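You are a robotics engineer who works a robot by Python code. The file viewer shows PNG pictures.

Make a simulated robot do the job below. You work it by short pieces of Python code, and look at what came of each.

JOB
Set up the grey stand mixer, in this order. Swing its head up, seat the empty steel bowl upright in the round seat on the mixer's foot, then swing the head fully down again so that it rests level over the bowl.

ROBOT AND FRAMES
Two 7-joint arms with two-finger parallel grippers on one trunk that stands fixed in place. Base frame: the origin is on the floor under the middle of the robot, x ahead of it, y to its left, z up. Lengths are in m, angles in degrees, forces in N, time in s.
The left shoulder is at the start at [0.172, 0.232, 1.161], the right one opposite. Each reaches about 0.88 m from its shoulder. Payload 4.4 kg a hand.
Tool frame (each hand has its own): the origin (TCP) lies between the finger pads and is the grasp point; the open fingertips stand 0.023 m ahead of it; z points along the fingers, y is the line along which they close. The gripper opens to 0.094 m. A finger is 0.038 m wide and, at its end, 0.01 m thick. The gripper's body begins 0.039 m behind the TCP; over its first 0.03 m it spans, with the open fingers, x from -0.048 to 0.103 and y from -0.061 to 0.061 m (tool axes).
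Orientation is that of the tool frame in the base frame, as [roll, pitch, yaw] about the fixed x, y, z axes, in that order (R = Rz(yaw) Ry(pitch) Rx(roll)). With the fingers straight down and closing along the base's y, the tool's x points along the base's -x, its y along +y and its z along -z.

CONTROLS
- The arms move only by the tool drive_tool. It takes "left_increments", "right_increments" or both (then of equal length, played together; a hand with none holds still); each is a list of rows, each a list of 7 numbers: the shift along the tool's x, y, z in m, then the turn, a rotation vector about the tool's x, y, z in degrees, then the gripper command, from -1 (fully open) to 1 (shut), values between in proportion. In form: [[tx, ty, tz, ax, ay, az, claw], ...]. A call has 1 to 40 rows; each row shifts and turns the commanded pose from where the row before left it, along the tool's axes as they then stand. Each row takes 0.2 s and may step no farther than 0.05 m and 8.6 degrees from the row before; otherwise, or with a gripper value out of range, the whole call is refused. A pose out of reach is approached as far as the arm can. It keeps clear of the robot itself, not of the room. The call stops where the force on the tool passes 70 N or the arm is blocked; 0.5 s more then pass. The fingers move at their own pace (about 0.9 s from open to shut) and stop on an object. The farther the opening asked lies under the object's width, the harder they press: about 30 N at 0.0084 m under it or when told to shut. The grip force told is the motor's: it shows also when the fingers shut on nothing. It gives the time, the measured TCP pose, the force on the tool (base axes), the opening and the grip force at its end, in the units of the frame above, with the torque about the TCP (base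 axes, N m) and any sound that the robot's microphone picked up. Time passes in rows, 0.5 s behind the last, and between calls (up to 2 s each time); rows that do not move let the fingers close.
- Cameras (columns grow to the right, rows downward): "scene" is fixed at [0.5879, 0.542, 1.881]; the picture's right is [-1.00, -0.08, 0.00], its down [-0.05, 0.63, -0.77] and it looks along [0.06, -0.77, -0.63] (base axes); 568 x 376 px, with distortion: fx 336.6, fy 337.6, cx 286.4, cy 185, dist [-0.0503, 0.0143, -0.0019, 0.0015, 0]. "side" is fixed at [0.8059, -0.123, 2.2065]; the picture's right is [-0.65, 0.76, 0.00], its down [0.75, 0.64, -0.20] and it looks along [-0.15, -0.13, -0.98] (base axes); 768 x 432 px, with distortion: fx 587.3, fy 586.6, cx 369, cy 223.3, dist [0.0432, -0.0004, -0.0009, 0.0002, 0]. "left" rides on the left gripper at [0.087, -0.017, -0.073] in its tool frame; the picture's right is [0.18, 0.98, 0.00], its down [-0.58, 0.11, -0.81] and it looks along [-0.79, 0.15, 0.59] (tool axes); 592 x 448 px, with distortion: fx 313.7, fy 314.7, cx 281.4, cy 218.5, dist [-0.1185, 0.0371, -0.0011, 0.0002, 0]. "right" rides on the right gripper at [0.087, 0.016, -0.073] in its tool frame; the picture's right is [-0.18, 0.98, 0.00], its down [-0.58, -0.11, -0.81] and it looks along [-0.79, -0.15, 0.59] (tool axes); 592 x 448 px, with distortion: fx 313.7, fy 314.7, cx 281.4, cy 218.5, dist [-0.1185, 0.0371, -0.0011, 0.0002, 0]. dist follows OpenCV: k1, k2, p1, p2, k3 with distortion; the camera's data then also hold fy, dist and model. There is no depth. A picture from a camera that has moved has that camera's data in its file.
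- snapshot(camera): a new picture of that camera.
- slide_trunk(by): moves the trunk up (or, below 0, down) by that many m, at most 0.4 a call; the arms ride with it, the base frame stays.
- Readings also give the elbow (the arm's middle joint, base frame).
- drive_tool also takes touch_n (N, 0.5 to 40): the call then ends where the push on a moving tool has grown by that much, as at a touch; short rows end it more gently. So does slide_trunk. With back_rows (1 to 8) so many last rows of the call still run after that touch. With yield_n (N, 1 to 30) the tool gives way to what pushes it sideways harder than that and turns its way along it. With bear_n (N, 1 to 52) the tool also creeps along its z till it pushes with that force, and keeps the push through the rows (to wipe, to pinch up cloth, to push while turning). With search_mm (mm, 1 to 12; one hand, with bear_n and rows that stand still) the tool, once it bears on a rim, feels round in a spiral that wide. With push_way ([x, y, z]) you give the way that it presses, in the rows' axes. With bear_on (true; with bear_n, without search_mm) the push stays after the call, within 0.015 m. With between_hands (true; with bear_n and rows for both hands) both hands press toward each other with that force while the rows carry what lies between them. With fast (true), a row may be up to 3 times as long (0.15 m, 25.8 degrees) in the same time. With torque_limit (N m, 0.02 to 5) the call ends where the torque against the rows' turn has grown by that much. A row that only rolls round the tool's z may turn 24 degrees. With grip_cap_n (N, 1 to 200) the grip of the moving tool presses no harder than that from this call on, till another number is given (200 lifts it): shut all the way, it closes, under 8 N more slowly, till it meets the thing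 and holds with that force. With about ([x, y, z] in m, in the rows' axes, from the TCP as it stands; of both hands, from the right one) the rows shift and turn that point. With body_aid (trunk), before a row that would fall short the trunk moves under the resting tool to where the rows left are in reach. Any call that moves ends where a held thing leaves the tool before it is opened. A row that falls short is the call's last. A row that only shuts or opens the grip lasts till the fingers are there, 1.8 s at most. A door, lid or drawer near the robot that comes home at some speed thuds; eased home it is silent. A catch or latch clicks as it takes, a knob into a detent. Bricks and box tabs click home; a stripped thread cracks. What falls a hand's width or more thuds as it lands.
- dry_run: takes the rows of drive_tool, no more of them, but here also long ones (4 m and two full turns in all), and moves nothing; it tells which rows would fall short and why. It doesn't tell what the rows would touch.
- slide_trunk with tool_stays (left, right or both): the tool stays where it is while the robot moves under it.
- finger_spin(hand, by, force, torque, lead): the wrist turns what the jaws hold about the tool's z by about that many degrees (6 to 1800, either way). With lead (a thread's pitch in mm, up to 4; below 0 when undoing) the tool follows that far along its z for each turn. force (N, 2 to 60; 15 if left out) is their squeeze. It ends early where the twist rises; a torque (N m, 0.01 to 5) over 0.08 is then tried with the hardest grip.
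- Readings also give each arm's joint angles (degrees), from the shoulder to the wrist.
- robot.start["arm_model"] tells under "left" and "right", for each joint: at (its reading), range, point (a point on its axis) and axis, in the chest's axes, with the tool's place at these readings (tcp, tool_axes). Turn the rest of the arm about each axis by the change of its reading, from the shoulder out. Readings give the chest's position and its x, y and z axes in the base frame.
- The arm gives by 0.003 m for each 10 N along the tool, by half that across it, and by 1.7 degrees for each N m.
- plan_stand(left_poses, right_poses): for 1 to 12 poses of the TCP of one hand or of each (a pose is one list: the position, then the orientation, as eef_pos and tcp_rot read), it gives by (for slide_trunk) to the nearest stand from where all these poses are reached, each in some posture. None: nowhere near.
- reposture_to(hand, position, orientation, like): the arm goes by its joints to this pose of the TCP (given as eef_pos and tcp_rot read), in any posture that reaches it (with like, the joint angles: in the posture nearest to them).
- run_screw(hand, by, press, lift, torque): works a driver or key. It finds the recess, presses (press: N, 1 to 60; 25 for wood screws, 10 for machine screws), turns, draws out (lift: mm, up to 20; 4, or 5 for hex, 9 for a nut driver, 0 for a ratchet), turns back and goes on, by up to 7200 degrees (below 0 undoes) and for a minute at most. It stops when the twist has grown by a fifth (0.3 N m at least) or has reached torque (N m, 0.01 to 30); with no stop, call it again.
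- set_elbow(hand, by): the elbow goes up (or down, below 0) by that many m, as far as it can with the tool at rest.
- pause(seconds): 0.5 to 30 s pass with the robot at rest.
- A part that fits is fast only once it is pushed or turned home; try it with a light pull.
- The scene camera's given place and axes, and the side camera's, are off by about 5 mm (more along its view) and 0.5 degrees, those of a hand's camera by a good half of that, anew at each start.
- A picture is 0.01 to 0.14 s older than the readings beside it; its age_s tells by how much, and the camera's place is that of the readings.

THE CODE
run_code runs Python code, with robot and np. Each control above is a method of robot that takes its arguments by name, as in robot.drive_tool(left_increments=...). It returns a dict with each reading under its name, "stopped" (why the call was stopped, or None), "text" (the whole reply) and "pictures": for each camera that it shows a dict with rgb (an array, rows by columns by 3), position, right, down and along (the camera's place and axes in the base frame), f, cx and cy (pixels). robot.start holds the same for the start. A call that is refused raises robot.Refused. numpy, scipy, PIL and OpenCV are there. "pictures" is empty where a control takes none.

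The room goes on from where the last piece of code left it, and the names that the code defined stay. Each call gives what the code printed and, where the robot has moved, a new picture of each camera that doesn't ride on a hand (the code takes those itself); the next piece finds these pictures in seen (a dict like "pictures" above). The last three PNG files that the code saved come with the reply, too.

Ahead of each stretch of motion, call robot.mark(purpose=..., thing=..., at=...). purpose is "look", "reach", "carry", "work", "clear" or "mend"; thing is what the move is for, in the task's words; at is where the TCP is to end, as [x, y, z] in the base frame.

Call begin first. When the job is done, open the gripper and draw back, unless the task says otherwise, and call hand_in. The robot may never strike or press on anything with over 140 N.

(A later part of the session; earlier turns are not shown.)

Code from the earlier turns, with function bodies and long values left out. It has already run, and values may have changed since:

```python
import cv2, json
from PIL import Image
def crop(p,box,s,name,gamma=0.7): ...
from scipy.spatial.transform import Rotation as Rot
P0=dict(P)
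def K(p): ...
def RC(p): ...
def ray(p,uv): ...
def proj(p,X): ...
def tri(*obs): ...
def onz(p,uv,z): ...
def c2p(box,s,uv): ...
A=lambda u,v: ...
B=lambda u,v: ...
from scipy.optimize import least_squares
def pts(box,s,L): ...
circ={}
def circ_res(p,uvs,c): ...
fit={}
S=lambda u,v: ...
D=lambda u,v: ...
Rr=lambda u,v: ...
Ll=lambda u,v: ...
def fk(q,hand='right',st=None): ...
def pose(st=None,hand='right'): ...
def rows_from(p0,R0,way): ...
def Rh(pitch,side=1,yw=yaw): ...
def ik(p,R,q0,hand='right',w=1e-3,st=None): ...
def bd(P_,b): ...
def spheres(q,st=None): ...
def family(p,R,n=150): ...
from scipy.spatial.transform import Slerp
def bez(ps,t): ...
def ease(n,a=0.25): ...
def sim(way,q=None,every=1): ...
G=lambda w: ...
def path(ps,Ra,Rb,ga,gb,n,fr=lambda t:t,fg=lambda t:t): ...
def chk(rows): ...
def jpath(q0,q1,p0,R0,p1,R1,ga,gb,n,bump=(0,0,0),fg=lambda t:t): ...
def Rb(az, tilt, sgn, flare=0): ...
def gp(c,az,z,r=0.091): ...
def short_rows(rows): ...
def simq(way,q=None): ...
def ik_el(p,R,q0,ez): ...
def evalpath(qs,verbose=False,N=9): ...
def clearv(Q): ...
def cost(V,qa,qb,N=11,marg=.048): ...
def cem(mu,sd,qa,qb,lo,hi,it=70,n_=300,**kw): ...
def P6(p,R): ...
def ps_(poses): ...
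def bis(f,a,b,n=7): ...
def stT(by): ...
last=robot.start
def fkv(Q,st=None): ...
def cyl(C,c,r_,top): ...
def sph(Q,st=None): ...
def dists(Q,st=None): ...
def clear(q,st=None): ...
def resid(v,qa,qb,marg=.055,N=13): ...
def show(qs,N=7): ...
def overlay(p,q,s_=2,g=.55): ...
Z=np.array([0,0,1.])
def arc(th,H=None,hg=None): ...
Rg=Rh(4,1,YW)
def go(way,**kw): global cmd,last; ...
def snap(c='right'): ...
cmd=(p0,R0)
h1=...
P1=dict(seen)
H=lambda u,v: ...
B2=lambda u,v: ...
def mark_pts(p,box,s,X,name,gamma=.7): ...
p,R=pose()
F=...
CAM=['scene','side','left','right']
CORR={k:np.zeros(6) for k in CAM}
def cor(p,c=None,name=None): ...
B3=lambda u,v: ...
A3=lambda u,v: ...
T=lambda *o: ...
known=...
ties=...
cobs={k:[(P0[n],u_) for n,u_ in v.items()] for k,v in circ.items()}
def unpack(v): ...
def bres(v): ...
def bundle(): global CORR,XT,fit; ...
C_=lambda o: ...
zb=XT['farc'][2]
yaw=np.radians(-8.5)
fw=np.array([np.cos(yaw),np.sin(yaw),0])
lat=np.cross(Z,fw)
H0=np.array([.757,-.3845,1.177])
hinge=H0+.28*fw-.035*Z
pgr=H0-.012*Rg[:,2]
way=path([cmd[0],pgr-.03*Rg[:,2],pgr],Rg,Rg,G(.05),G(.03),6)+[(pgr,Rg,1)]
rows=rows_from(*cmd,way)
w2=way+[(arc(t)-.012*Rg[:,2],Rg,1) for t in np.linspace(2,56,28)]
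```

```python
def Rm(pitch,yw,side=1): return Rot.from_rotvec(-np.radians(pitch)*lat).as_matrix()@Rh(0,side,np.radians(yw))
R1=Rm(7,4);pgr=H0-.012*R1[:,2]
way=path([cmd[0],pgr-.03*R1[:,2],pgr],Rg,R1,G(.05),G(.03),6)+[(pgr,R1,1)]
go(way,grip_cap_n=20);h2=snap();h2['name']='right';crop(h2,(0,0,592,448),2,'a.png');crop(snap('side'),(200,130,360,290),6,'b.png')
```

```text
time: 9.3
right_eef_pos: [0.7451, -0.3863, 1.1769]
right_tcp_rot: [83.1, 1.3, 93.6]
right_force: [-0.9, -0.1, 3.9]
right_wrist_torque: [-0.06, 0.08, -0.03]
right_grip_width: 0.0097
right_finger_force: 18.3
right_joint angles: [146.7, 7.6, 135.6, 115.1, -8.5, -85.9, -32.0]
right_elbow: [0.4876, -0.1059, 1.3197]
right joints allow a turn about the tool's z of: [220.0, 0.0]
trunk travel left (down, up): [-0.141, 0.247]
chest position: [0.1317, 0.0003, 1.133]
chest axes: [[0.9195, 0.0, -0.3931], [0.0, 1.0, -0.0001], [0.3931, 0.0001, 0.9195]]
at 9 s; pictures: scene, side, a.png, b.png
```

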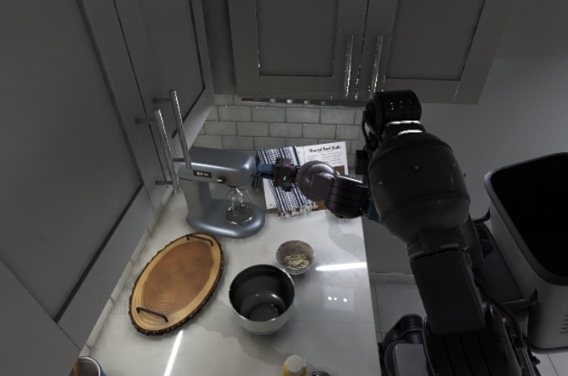

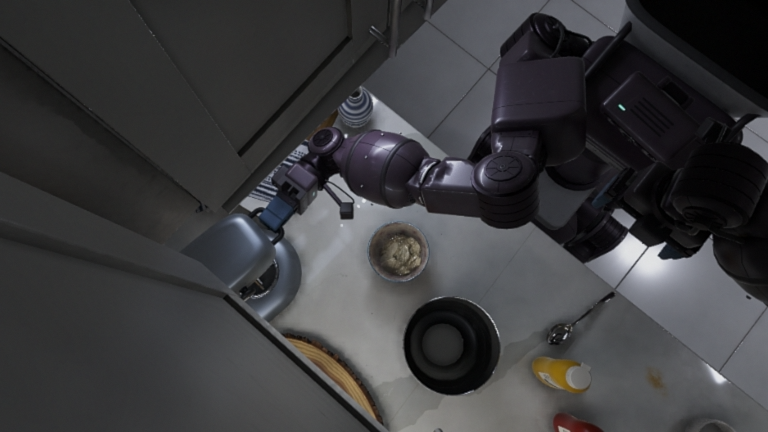

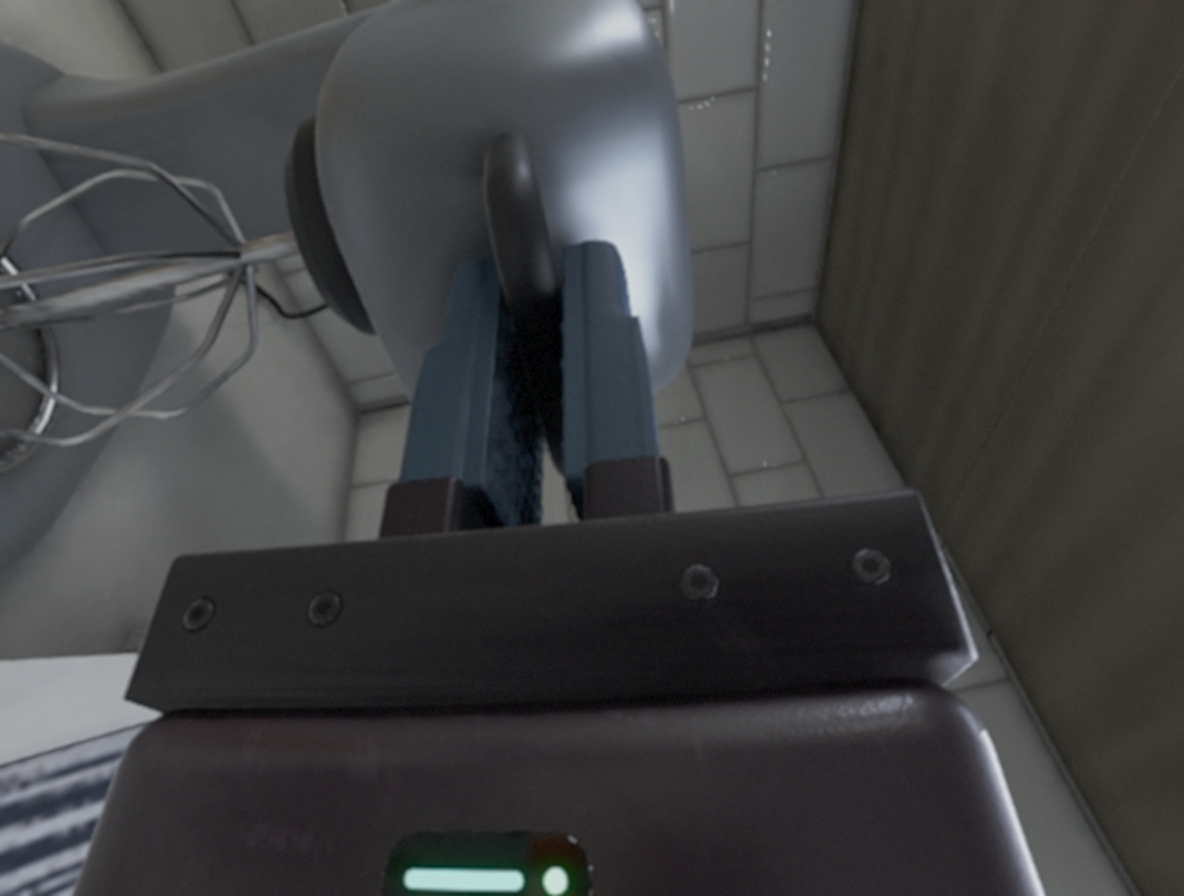

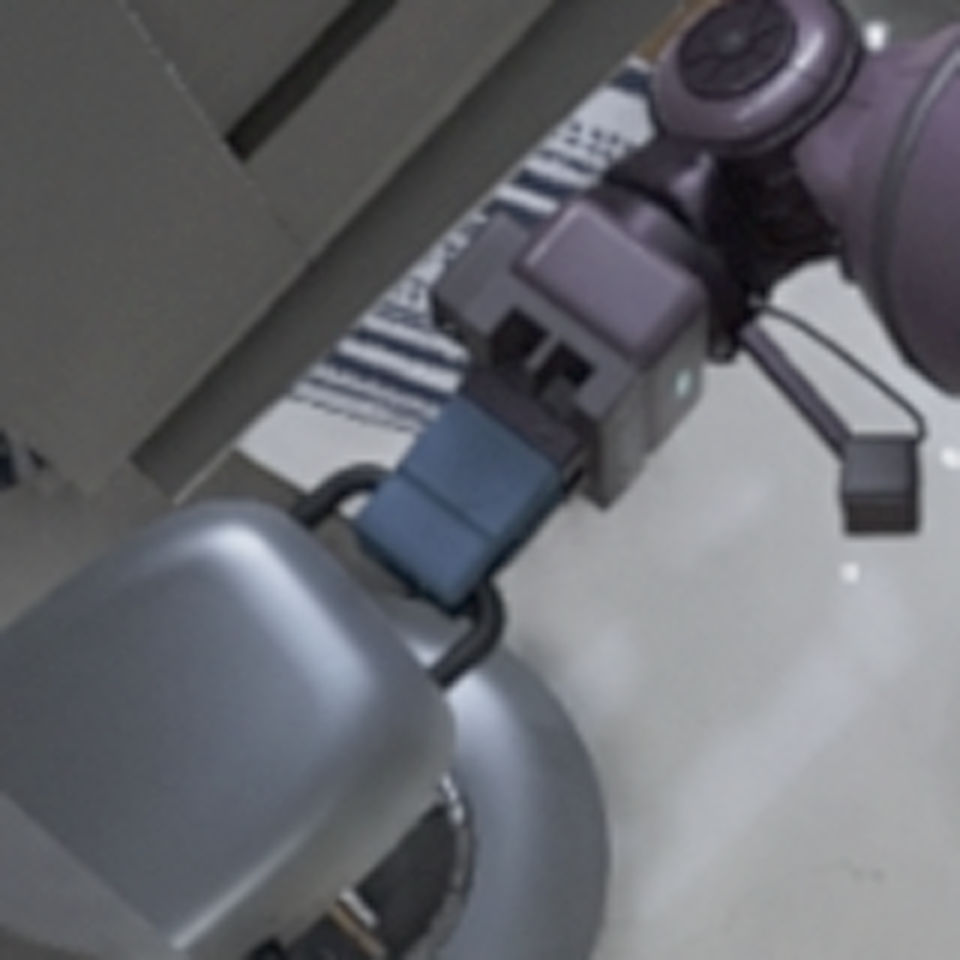

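```python
st2=last;P2={k:dict(v,name=k) for k,v in seen.items()}
robot.mark(purpose='work',thing="mixer's head",at=[float(x) for x in arc(50)-.012*R1[:,2]])
way=[(arc(t)-.012*R1[:,2],R1,1) for t in np.linspace(0,18,13)[1:]]
go(way,yield_n=5,touch_n=28);cmd=pose();print(way[-1][0])
def snap(c='right'): return dict(robot.snapshot(camera=c)['pictures'][c],name=c)
h3=snap();crop(h3,(0,0,592,448),2,'a.png');crop(snap('side'),(170,130,350,310),5,'b.png');crop(snap('scene'),(150,100,330,260),5,'c.png')
```

```text
time: 13.5
right_eef_pos: [0.769, -0.3892, 1.2584]
right_tcp_rot: [84.1, 0.6, 94.1]
right_force: [-5.2, 3.5, -10.7]
right_wrist_torque: [0.06, 0.21, 0.02]
right_grip_width: 0.0097
right_finger_force: 19.1
right_joint angles: [151.7, 7.7, 129.0, 108.6, -16.9, -77.5, -23.7]
right_elbow: [0.4691, -0.1019, 1.3495]
right joints allow a turn about the tool's z of: [210.0, 0.0]
trunk travel left (down, up): [-0.141, 0.247]
chest position: [0.1323, 0.0001, 1.1328]
chest axes: [[0.9192, 0.0, -0.3938], [0.0, 1.0, 0.0001], [0.3938, 0.0, 0.9192]]
[ 0.7694 -0.389   1.2604]
at 13 s; pictures: scene, side, a.png, b.png, c.png
```

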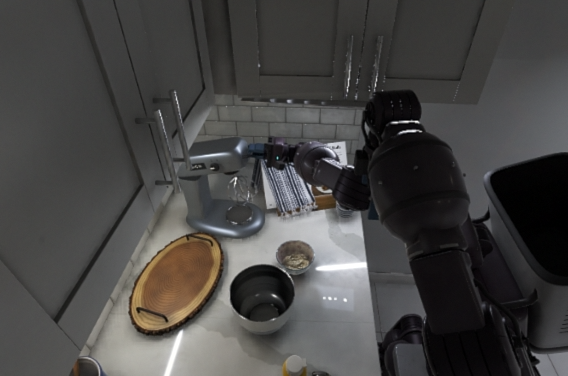

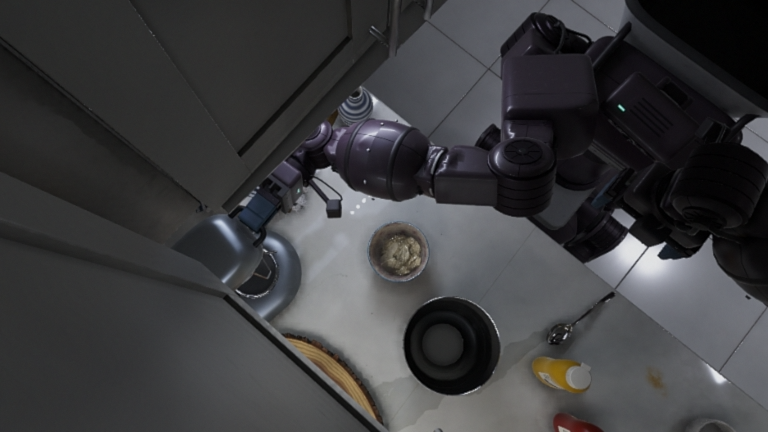

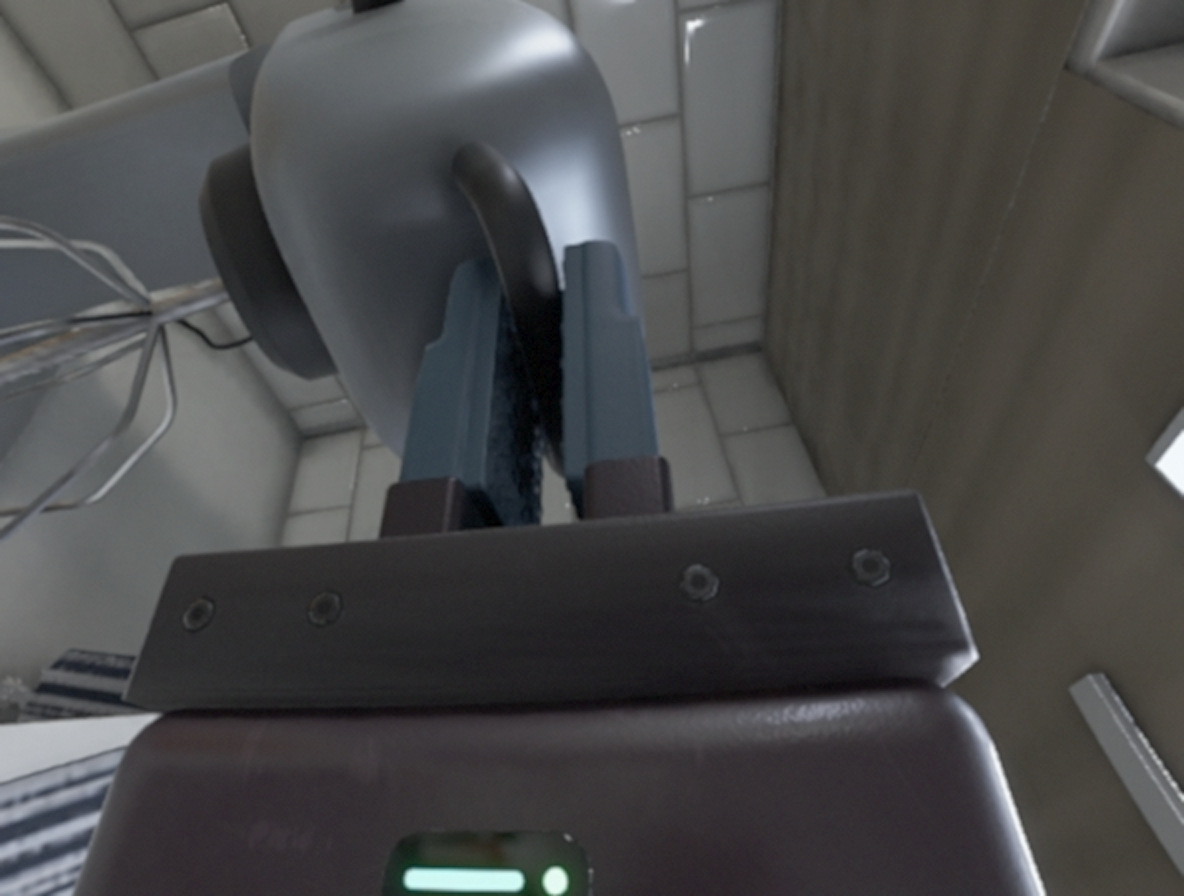

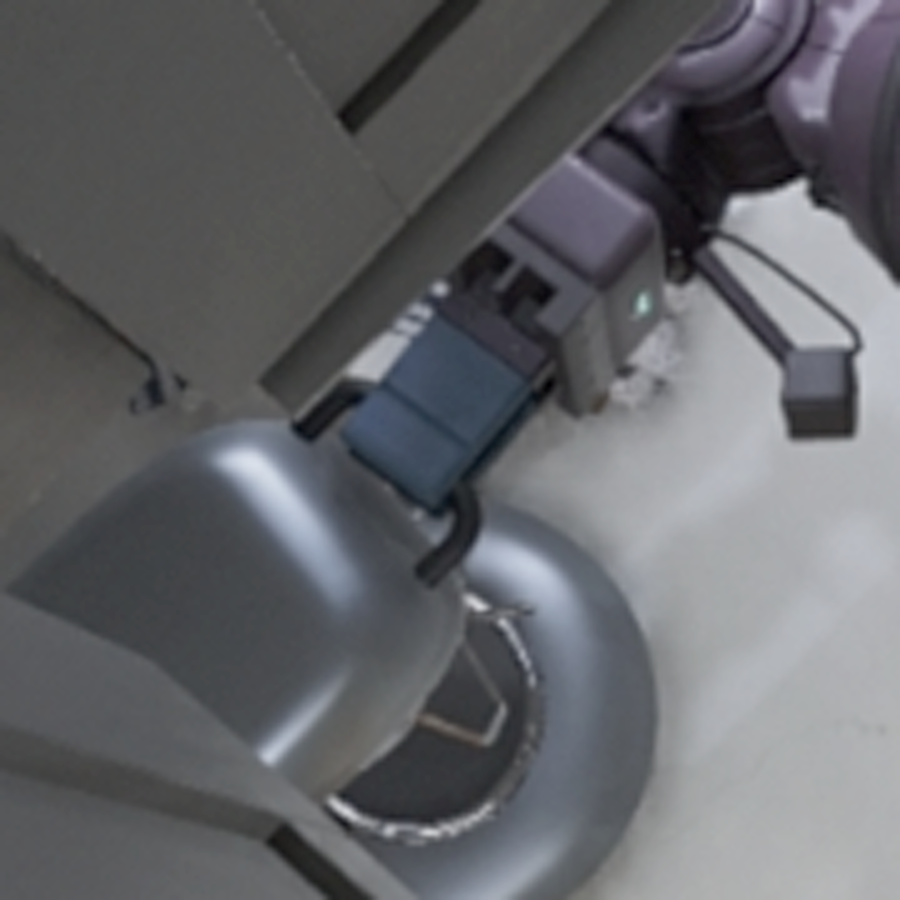

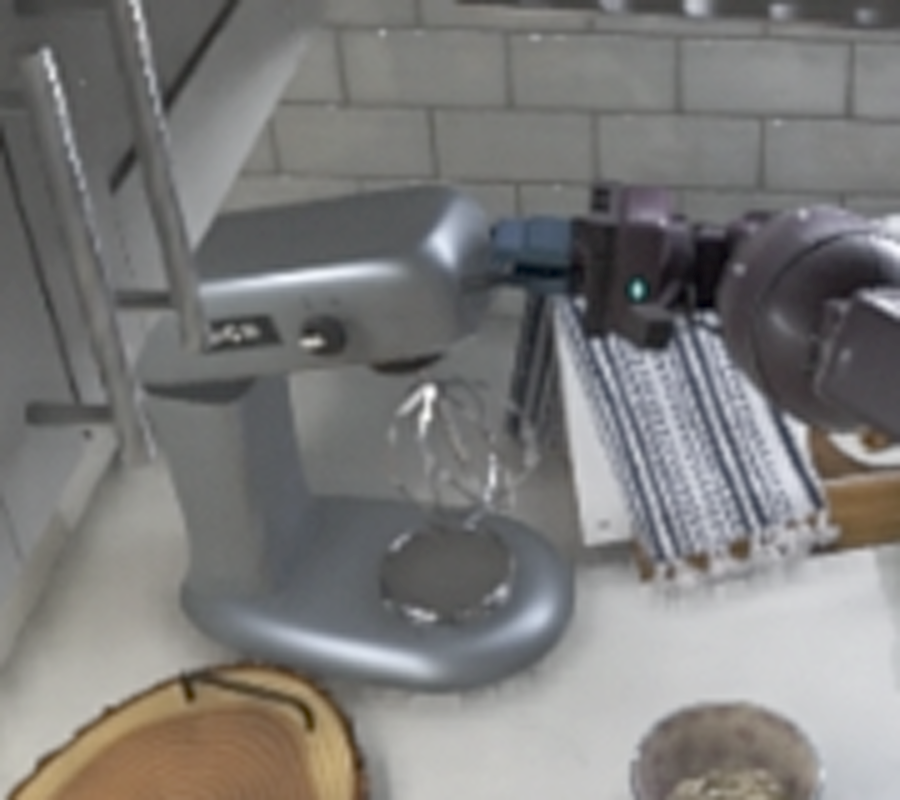

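```python
st3=last;P3={k:dict(v,name=k) for k,v in seen.items()}
I=lambda p_,u,v,box=(0,0),s=2:(cor(p_),c2p(box,s,(u,v)))
wtop,er=tri(I(h1,303,137),I(h2,243,255),C_(Ll(128,607)));print(wtop,er)
def bar(st): p_,R_=pose(st);return p_+.012*R_[:,2]
b0,b1=bar(st2),bar(st3);print(b0,b1)
def move(X,th,b): return b+Rot.from_rotvec(np.radians(th)*lat).apply(X-b0)
def hinge_of(th,b):
    Rr_=Rot.from_rotvec(np.radians(th)*lat).as_matrix();return b0+np.linalg.lstsq(np.eye(3)-Rr_,b-b0,rcond=1e-6)[0]
for X,ob in [(wtop,I(h3,153,310)),(XT['knob'],I(P3['scene'],315,341,(150,100),5))]:
    s=least_squares(lambda t:proj(ob[0],move(X,t[0],b1))[0]-ob[1],[18]);print(s.x,s.fun,hinge_of(s.x[0],b1),hinge)
print('cab corner',tri(I(h1,838,272),I(h2,815,318),I(h3,763,347)))
print('light end',[onz(*I(h3,*uv),1.44) for uv in [(1072,688),(1098,673)]],'door corner',onz(*I(h3,1068,68),1.455))
```

```text
[ 0.8562 -0.3977  1.079 ] [array([-0.1,  0.3]), array([ 0.8, -0.2]), array([ 0.1, -0.1])]
[ 0.757  -0.3855  1.1783] [ 0.7809 -0.3883  1.2596]
[15.3077] [-0.5034 -0.7603] [ 1.068  -0.432   1.1294] [ 1.0339 -0.4259  1.142 ]
[15.8626] [ 0.305  -0.1695] [ 1.0574 -0.4304  1.1326] [ 1.0339 -0.4259  1.142 ]
cab corner (array([ 1.2057, -0.8045,  1.456 ]), [array([ 0.1, -0.4]), array([-0.2,  0.8]), array([ 0. , -0.4])])
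light end [array([ 0.7501, -0.5904,  1.44  ]), array([ 0.7491, -0.5695,  1.44  ])] door corner [ 0.9064 -0.4077  1.455 ]
at 13 s; pictures: none, as the robot has not moved
```

```python
p_,R_=pose(st3)
for uv,xx in [((600,185),-.048),((590,222),.03),((592,335),.03)]:
    o,d=ray(*I(P3['scene'],*uv,(150,100),5));X=o+d*((p_+xx*R_[:,0]-o)@R_[:,0])/(d@R_[:,0]);print(R_.T@(X-p_))
yaw=np.radians(-7.5);fw=np.array([np.cos(yaw),np.sin(yaw),0]);lat=np.cross(Z,fw)
H0=b0;hinge=hinge_of(15.5,b1);print(hinge,arc(15.5),arc(42),arc(55))
off=np.array([.001,0,.0015])
way=[]
for t in np.linspace(15.5,42,16)[1:]:
    R_=Rm(7+(t-15.5)/26.5*5,4);way.append((arc(t)+off-.012*R_[:,2],R_,1))
cmd=(pose()[0]+off,R1)
rows=rows_from(*cmd,way);chk(rows)
if not short_rows(rows)[0]:
    go(way,yield_n=5,touch_n=14);print(way[-1][0])
    h4=snap();crop(h4,(0,0,592,448),2,'a.png');crop(snap('scene'),(150,70,350,250),5,'c.png')
```

```text
[-0.048   0.0261 -0.0422]
[ 0.03    0.0468 -0.0381]
[ 0.03   -0.0426 -0.0452]
[ 1.065  -0.4261  1.1305] [ 0.7809 -0.3887  1.2596] [ 0.8678 -0.4001  1.374 ] [ 0.9272 -0.4079  1.4125]
15 max step 0.01 0.4 every row is in reach
time: 19.7
right_eef_pos: [0.8589, -0.4015, 1.3715]
right_tcp_rot: [78.9, 1.1, 93.5]
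right_force: [-5.2, 3.6, -8.6]
right_wrist_torque: [0.19, 0.01, 0.02]
right_grip_width: 0.0097
right_finger_force: 17.8
right_joint angles: [150.2, 13.7, 123.1, 82.8, -18.7, -61.2, -14.0]
right_elbow: [0.4792, -0.1431, 1.3567]
right joints allow a turn about the tool's z of: [210.0, -10.0]
trunk travel left (down, up): [-0.141, 0.247]
chest position: [0.1334, 0.0001, 1.1333]
chest axes: [[0.9189, 0.0, -0.3945], [0.0, 1.0, 0.0], [0.3945, 0.0, 0.9189]]
[ 0.8571 -0.401   1.373 ]
at 20 s; pictures: scene, side, a.png, c.png
```

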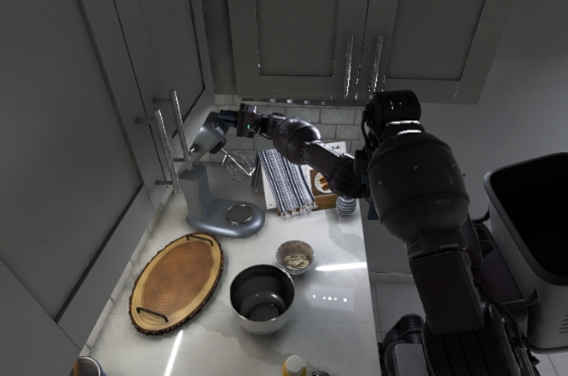

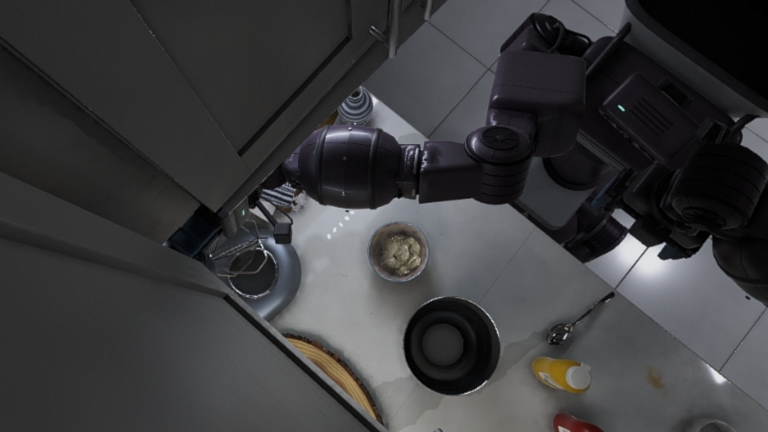

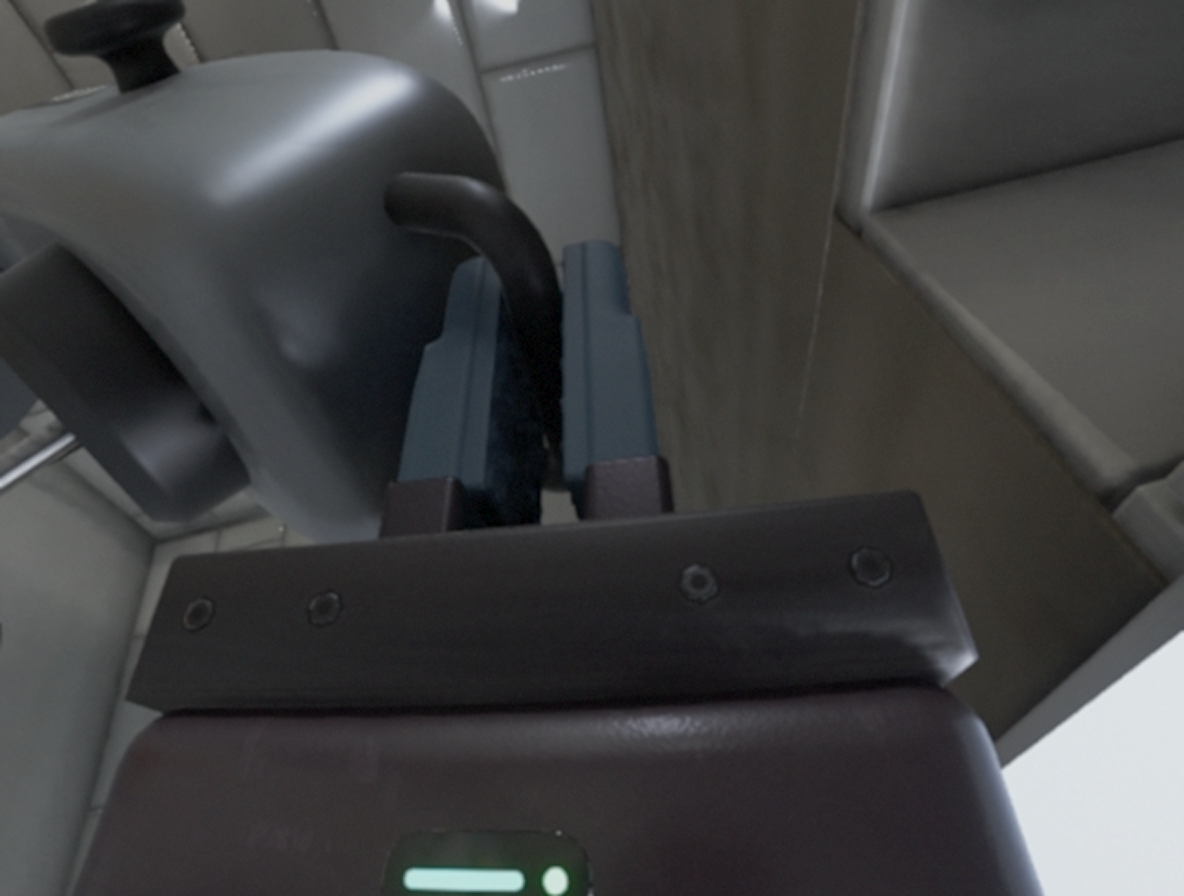

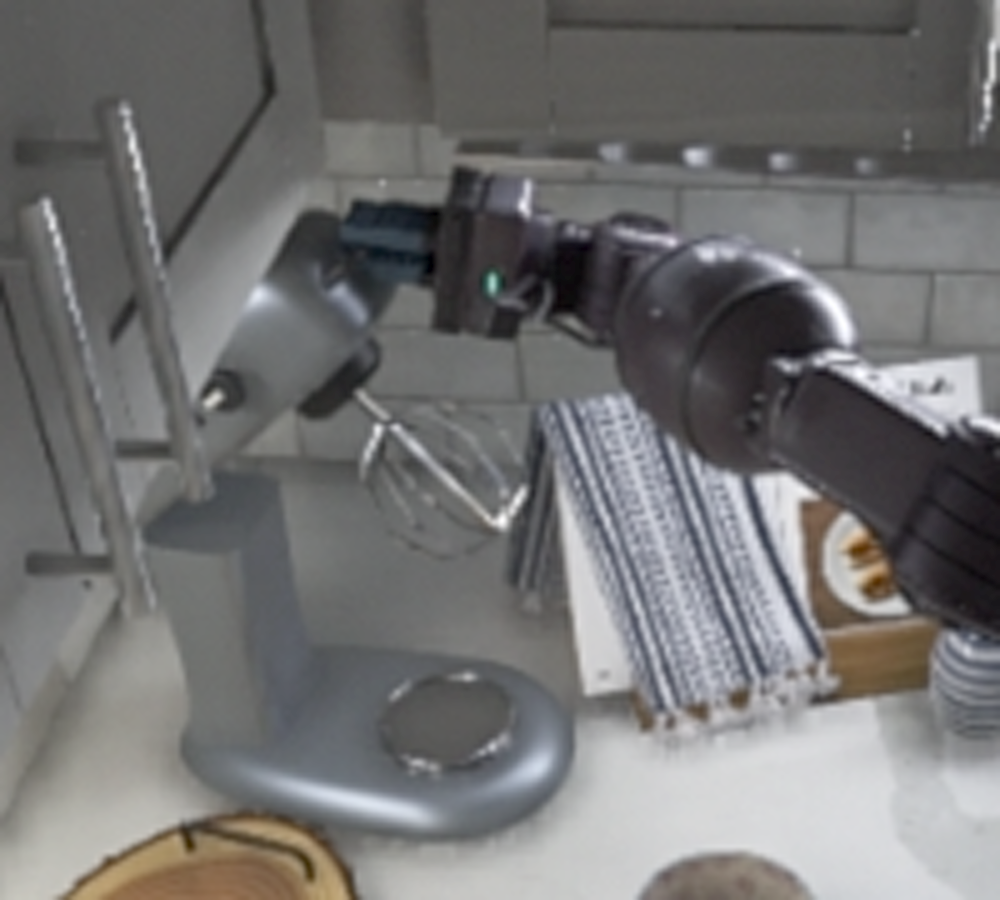

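```python
st4=last;b2=bar(st4)
def fit_hinge(bs):
    A_=np.array([[(b-b0)@fw,b[2]] for b in bs]);s=least_squares(lambda c:np.r_[np.linalg.norm(A_-c[:2],axis=1)-c[2],.03*(c[0]-.308)],[.31,1.13,.31]);print(s.x,s.fun);return b0+s.x[0]*fw+(s.x[1]-b0[2])*Z
hinge=fit_hinge([b0,b1,b2])
def ang(b): v=b-hinge;v0=b0-hinge;return np.degrees(np.arctan2(v[2],-v@fw)-np.arctan2(v0[2],-v0@fw))
t2=ang(b2);print(hinge,t2,b2,arc(t2),arc(60))
way=[]
for t in np.linspace(t2,60,15)[1:]:
    R_=Rm(12+(t-t2)/(60-t2)*12,3);way.append((arc(t)+np.array([.001,0,.0005])-.012*R_[:,2],R_,1))
print([round((w[0]+w[1]@np.array([0,.047,-.039]))[2],3) for w in way])
cmd=(pose()[0]+np.array([.001,0,.001]),cmd[1])
rows=rows_from(*cmd,way);chk(rows)
if not short_rows(rows)[0]:
    go(way,yield_n=5,touch_n=8);print(ang(bar(last)))
    h5=snap();crop(h5,(0,0,592,448),2,'a.png');crop(snap('scene'),(150,70,350,250),5,'c.png')
```

```text
[0.3016 1.1328 0.305 ] [-0.      0.0001 -0.     -0.0002]
[ 1.056  -0.4249  1.1328] 43.621101000132285 [ 0.8707 -0.4007  1.3738] [ 0.8707 -0.4005  1.3738] [ 0.9456 -0.4103  1.4167]
[np.float64(1.413), np.float64(1.415), np.float64(1.418), np.float64(1.421), np.float64(1.423), np.float64(1.425), np.float64(1.428), np.float64(1.43), np.float64(1.432), np.float64(1.434), np.float64(1.435), np.float64(1.437), np.float64(1.438), np.float64(1.44)]
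14 max step 0.006 1.3 every row is in reach
time: 23.6
right_eef_pos: [0.9388, -0.4162, 1.397]
right_tcp_rot: [67.1, 2.5, 92.0]
right_force: [-7.0, 1.9, -13.4]
right_wrist_torque: [0.52, 0.04, 0.09]
right_grip_width: 0.0098
right_finger_force: 18.3
right_joint angles: [139.6, 21.5, 121.5, 56.2, -0.9, -49.5, -21.0]
right_elbow: [0.5208, -0.2057, 1.3083]
right joints allow a turn about the tool's z of: [210.0, -360.0]
trunk travel left (down, up): [-0.141, 0.247]
chest position: [0.1333, -0.0004, 1.1335]
chest axes: [[0.9191, 0.0002, -0.394], [0.0, 1.0, 0.0005], [0.394, -0.0004, 0.9191]]
59.81513722780887
at 24 s; pictures: scene, side, a.png, c.png
```

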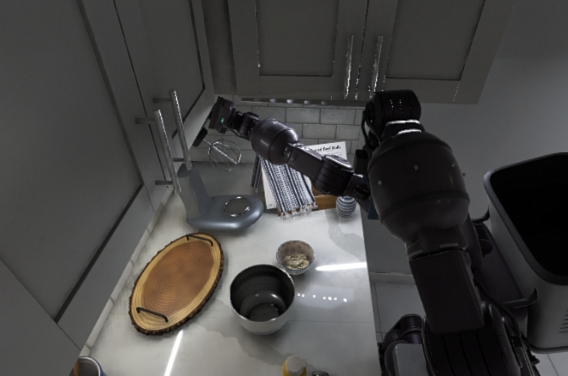

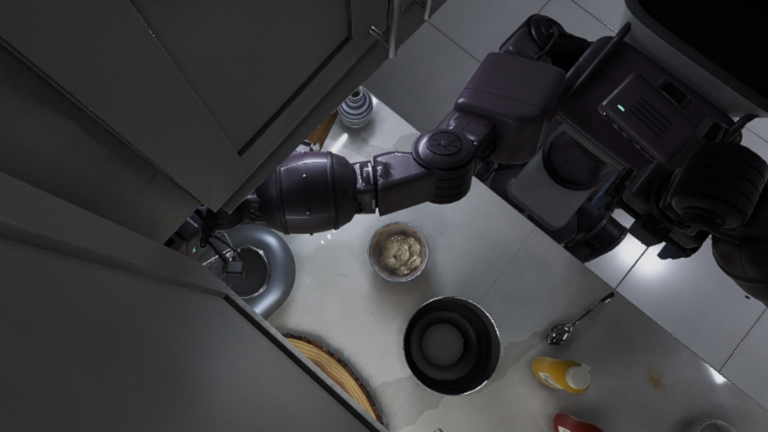

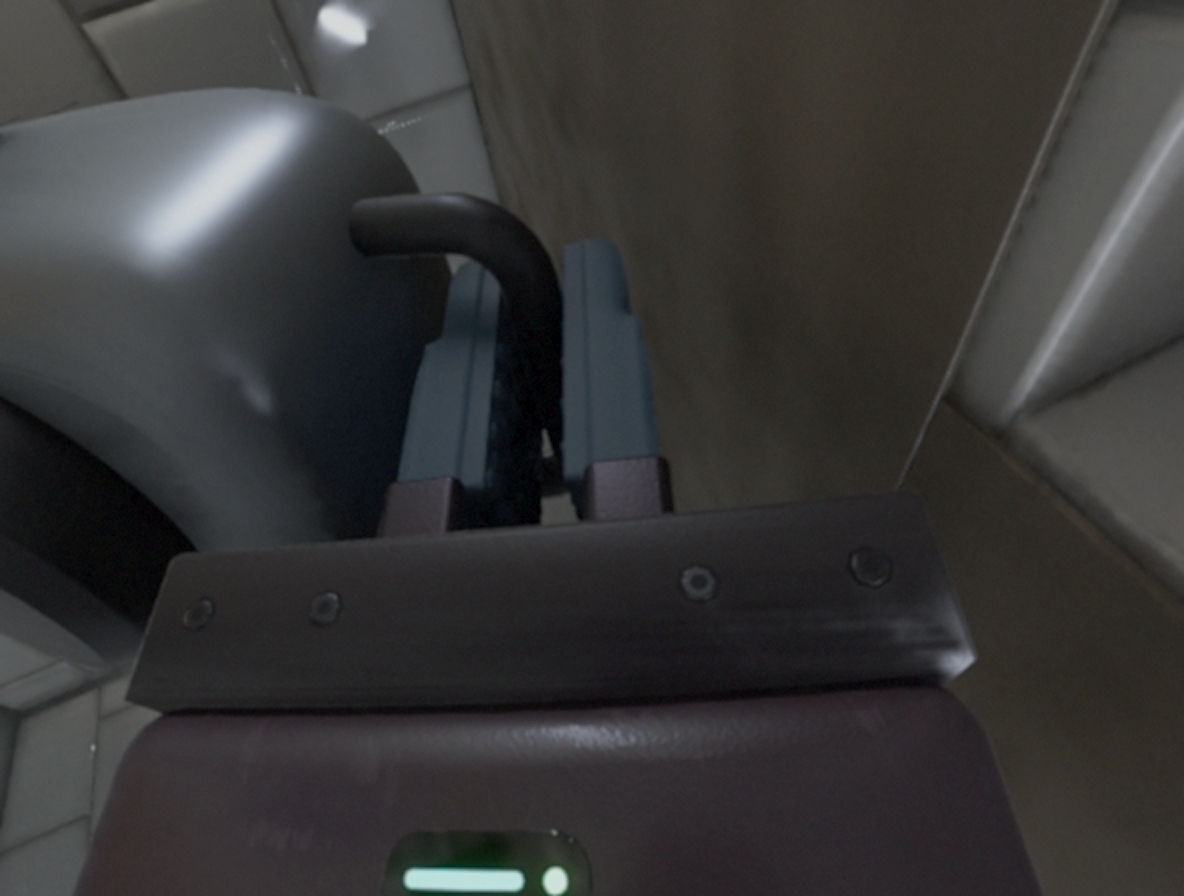

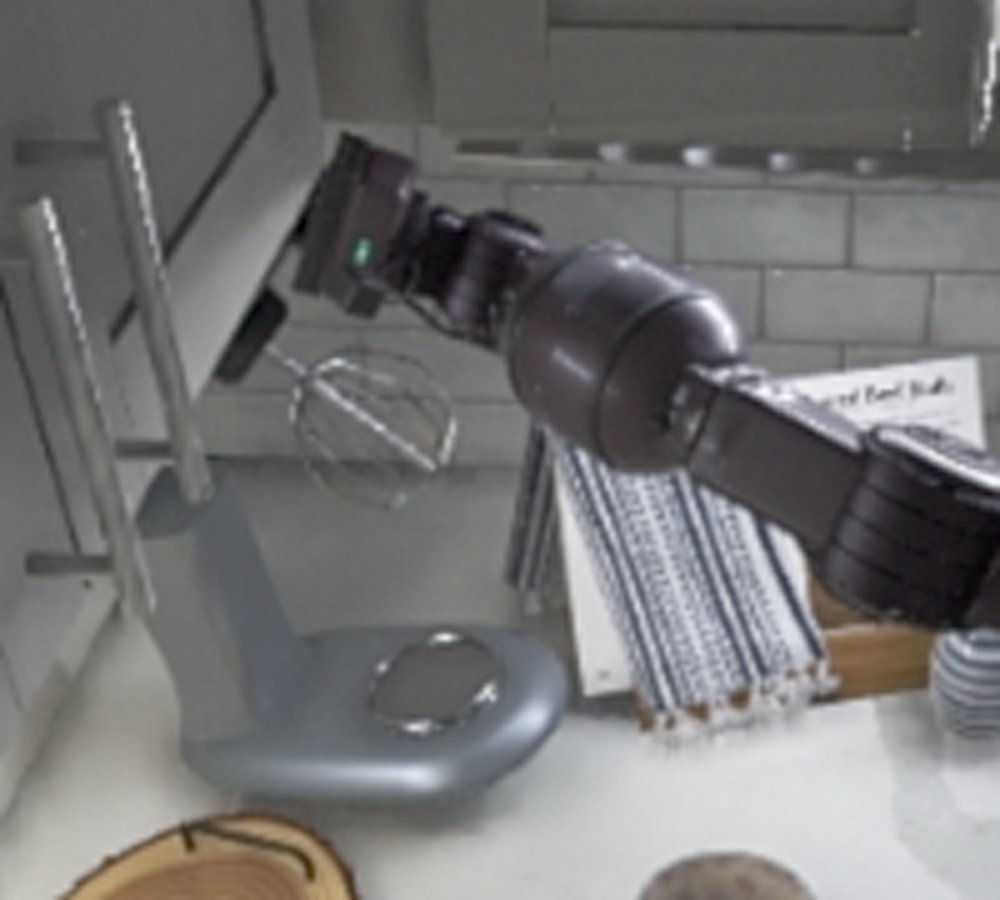

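```python
st5=last;P5={k:snap(k) for k in ('scene','side','left')};b3=bar(st5);print(b3)
def onplane(ob,l_=0):
    o,d=ray(*ob);return o+d*((b0+l_*lat-o)@lat)/(d@lat)
print('seat before',onplane(I(P5['scene'],448,721,(150,70),5)),'now',onplane(I(P5['scene'],435,683,(150,70),5)),fit['seat'])
for a_,b_ in [((386,422),(503,526)),((307,378),(437,470))]:
    x1,x2=onplane(I(P5['scene'],*a_,(150,70),5)),onplane(I(P5['scene'],*b_,(150,70),5));print(x1,x2,np.degrees(np.arctan2((x1-x2)@fw,(x1-x2)[2])))
crop(P5['side'],(170,190,330,340),6,'a.png');crop(P5['left'],(0,0,200,300),3.5,'b.png');crop(P3['side'],(170,190,330,340),6,'c.png')
```

```text
[ 0.9498 -0.4156  1.4017]
seat before [ 0.8561 -0.3986  0.9462] now [ 0.8628 -0.3995  0.986 ] [ 0.8569 -0.3971  0.9478  0.0534]
[ 0.8736 -0.4009  1.2286] [ 0.7958 -0.3906  1.1508] 45.24725023412104
[ 0.9269 -0.4079  1.2573] [ 0.8404 -0.3965  1.1929] 53.564164932372
at 24 s; pictures: a.png, b.png, c.png
```

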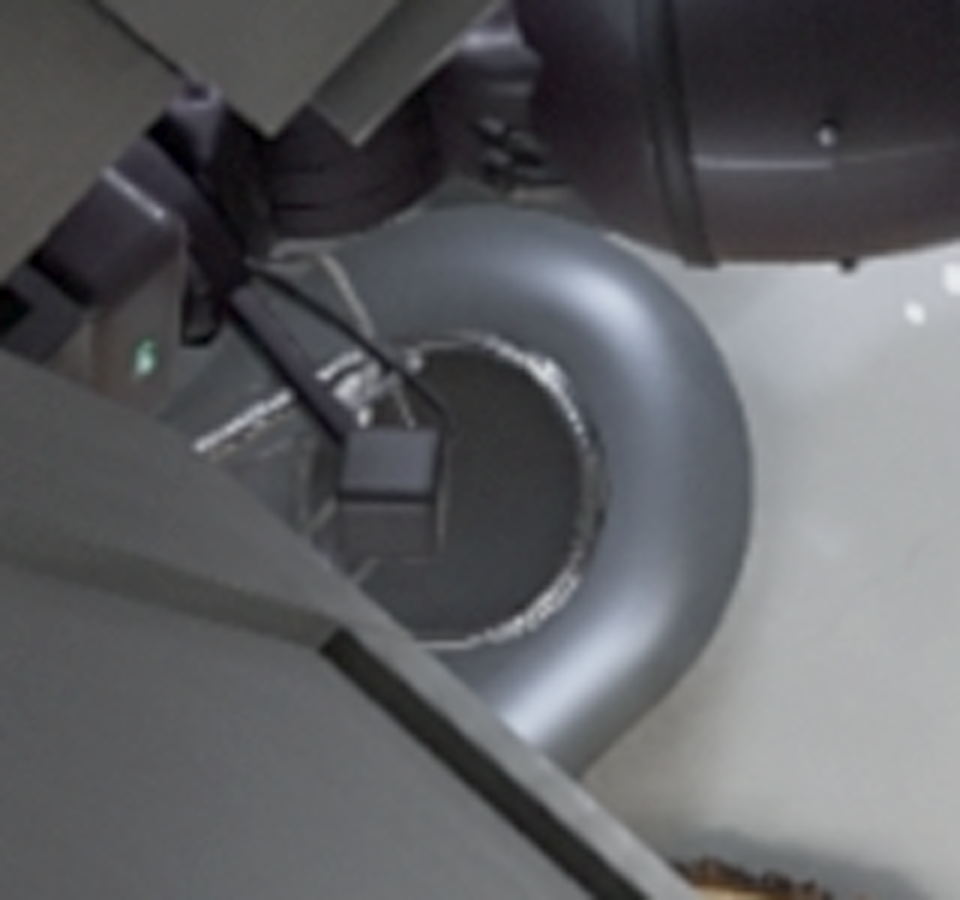

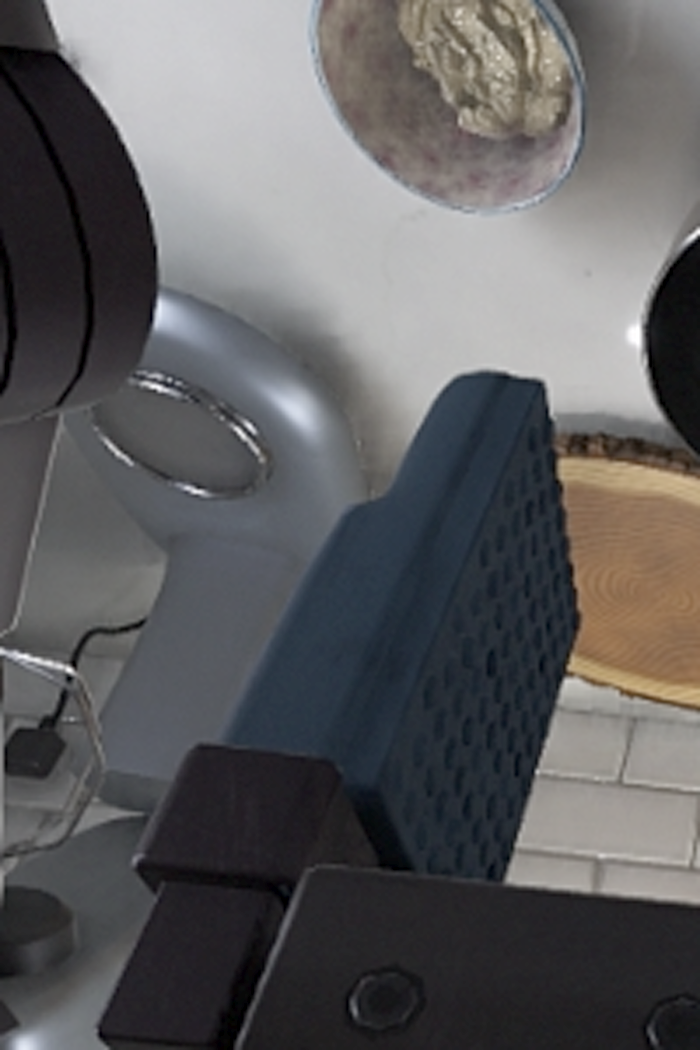

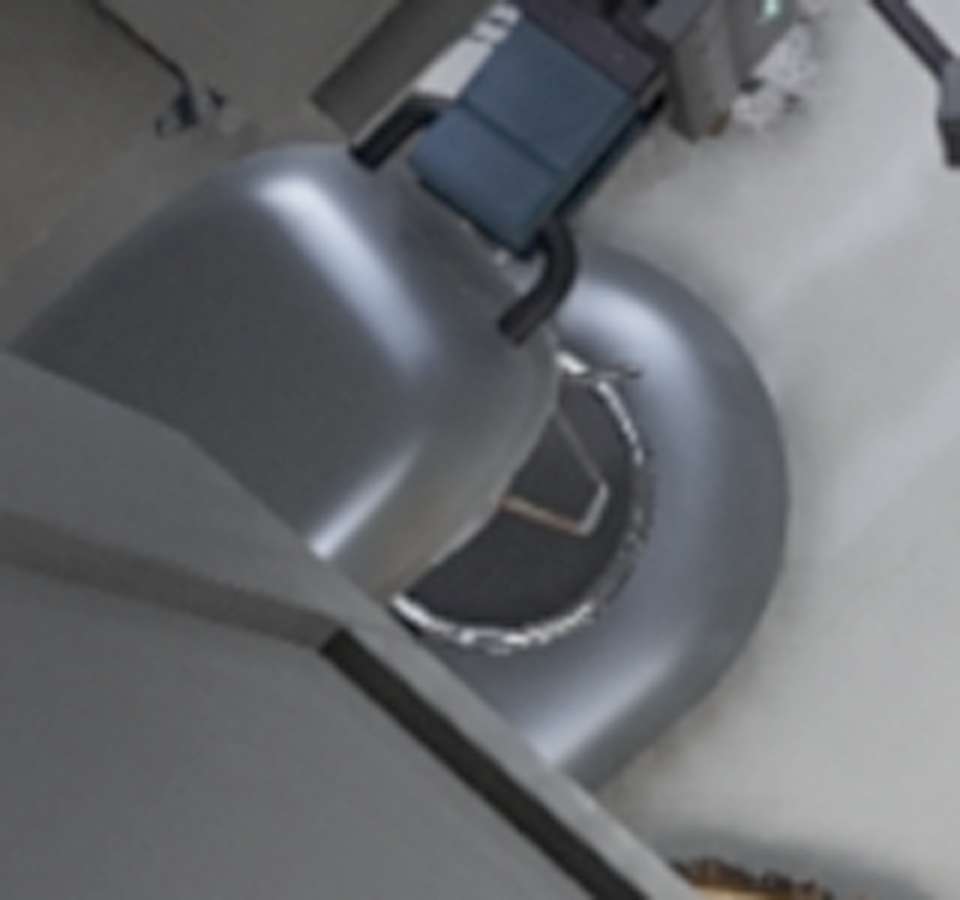

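```python
bend=arc(44.0)+.0005*lat
s=least_squares(lambda f:[np.linalg.norm((b3-(b0+f[0]*fw+(.915-b0[2])*Z))@np.c_[fw,Z])-np.linalg.norm((bend-(b0+f[0]*fw+(.915-b0[2])*Z))@np.c_[fw,Z])],[.3]);piv=b0+s.x[0]*fw+(.915-b0[2])*Z
an=lambda b:np.degrees(np.arctan2((b-piv)[2],-(b-piv)@fw));tip=an(b3)-an(bend);print(piv,tip)
Rn=pose()[1];Re=Rm(12,4);sl=Slerp([0,1],Rot.from_matrix([Rn,Re]));res=b3-arc(tip,bend,piv)
v=np.r_[.5,np.ones(11),.8,.6,.45,.35,.3,.25,.2,.15];ts=np.cumsum(v)/v.sum();way=[]
for t in ts:
    R_=sl(min(t,1)).as_matrix();way.append((arc(tip*(1-t),bend,piv)+res*(1-t)+np.array([.0015,0,.0015])*(1-t)-.012*R_[:,2],R_,1))
cmd=(pose()[0]+np.array([.0015,0,.002]),Rn)
chk(rows_from(*cmd,way))
robot.mark(purpose='mend',thing="grey stand mixer",at=[float(x) for x in way[-1][0]])
go(way);print(way[-1][0],bar(last),ang(bar(last)))
h6=snap();crop(h6,(0,0,592,448),2,'a.png');crop(snap('side'),(170,190,330,340),6,'b.png');crop(snap('scene'),(150,70,350,250),5,'c.png')
```

```text
[ 1.0699 -0.4267  0.915 ] 9.522051424642527
20 max step 0.006 0.8 every row is in reach
time: 27.8
right_eef_pos: [0.8578, -0.4032, 1.3721]
right_tcp_rot: [77.6, 2.1, 93.9]
right_force: [-6.2, -1.2, -9.3]
right_wrist_torque: [0.68, -0.05, 0.23]
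right_grip_width: 0.0099
right_finger_force: 18.4
right_joint angles: [147.6, 12.6, 120.3, 82.5, -15.5, -62.9, -13.0]
right_elbow: [0.4871, -0.1403, 1.3417]
right joints allow a turn about the tool's z of: [210.0, 0.0]
trunk travel left (down, up): [-0.141, 0.247]
chest position: [0.1331, 0.0004, 1.1346]
chest axes: [[0.9202, 0.0002, -0.3916], [0.0, 1.0, 0.0007], [0.3916, -0.0006, 0.9202]]
[ 0.8606 -0.4011  1.3726] [ 0.8695 -0.4023  1.3747] 43.5799444059313
at 28 s; pictures: scene, side, a.png, b.png, c.png
```

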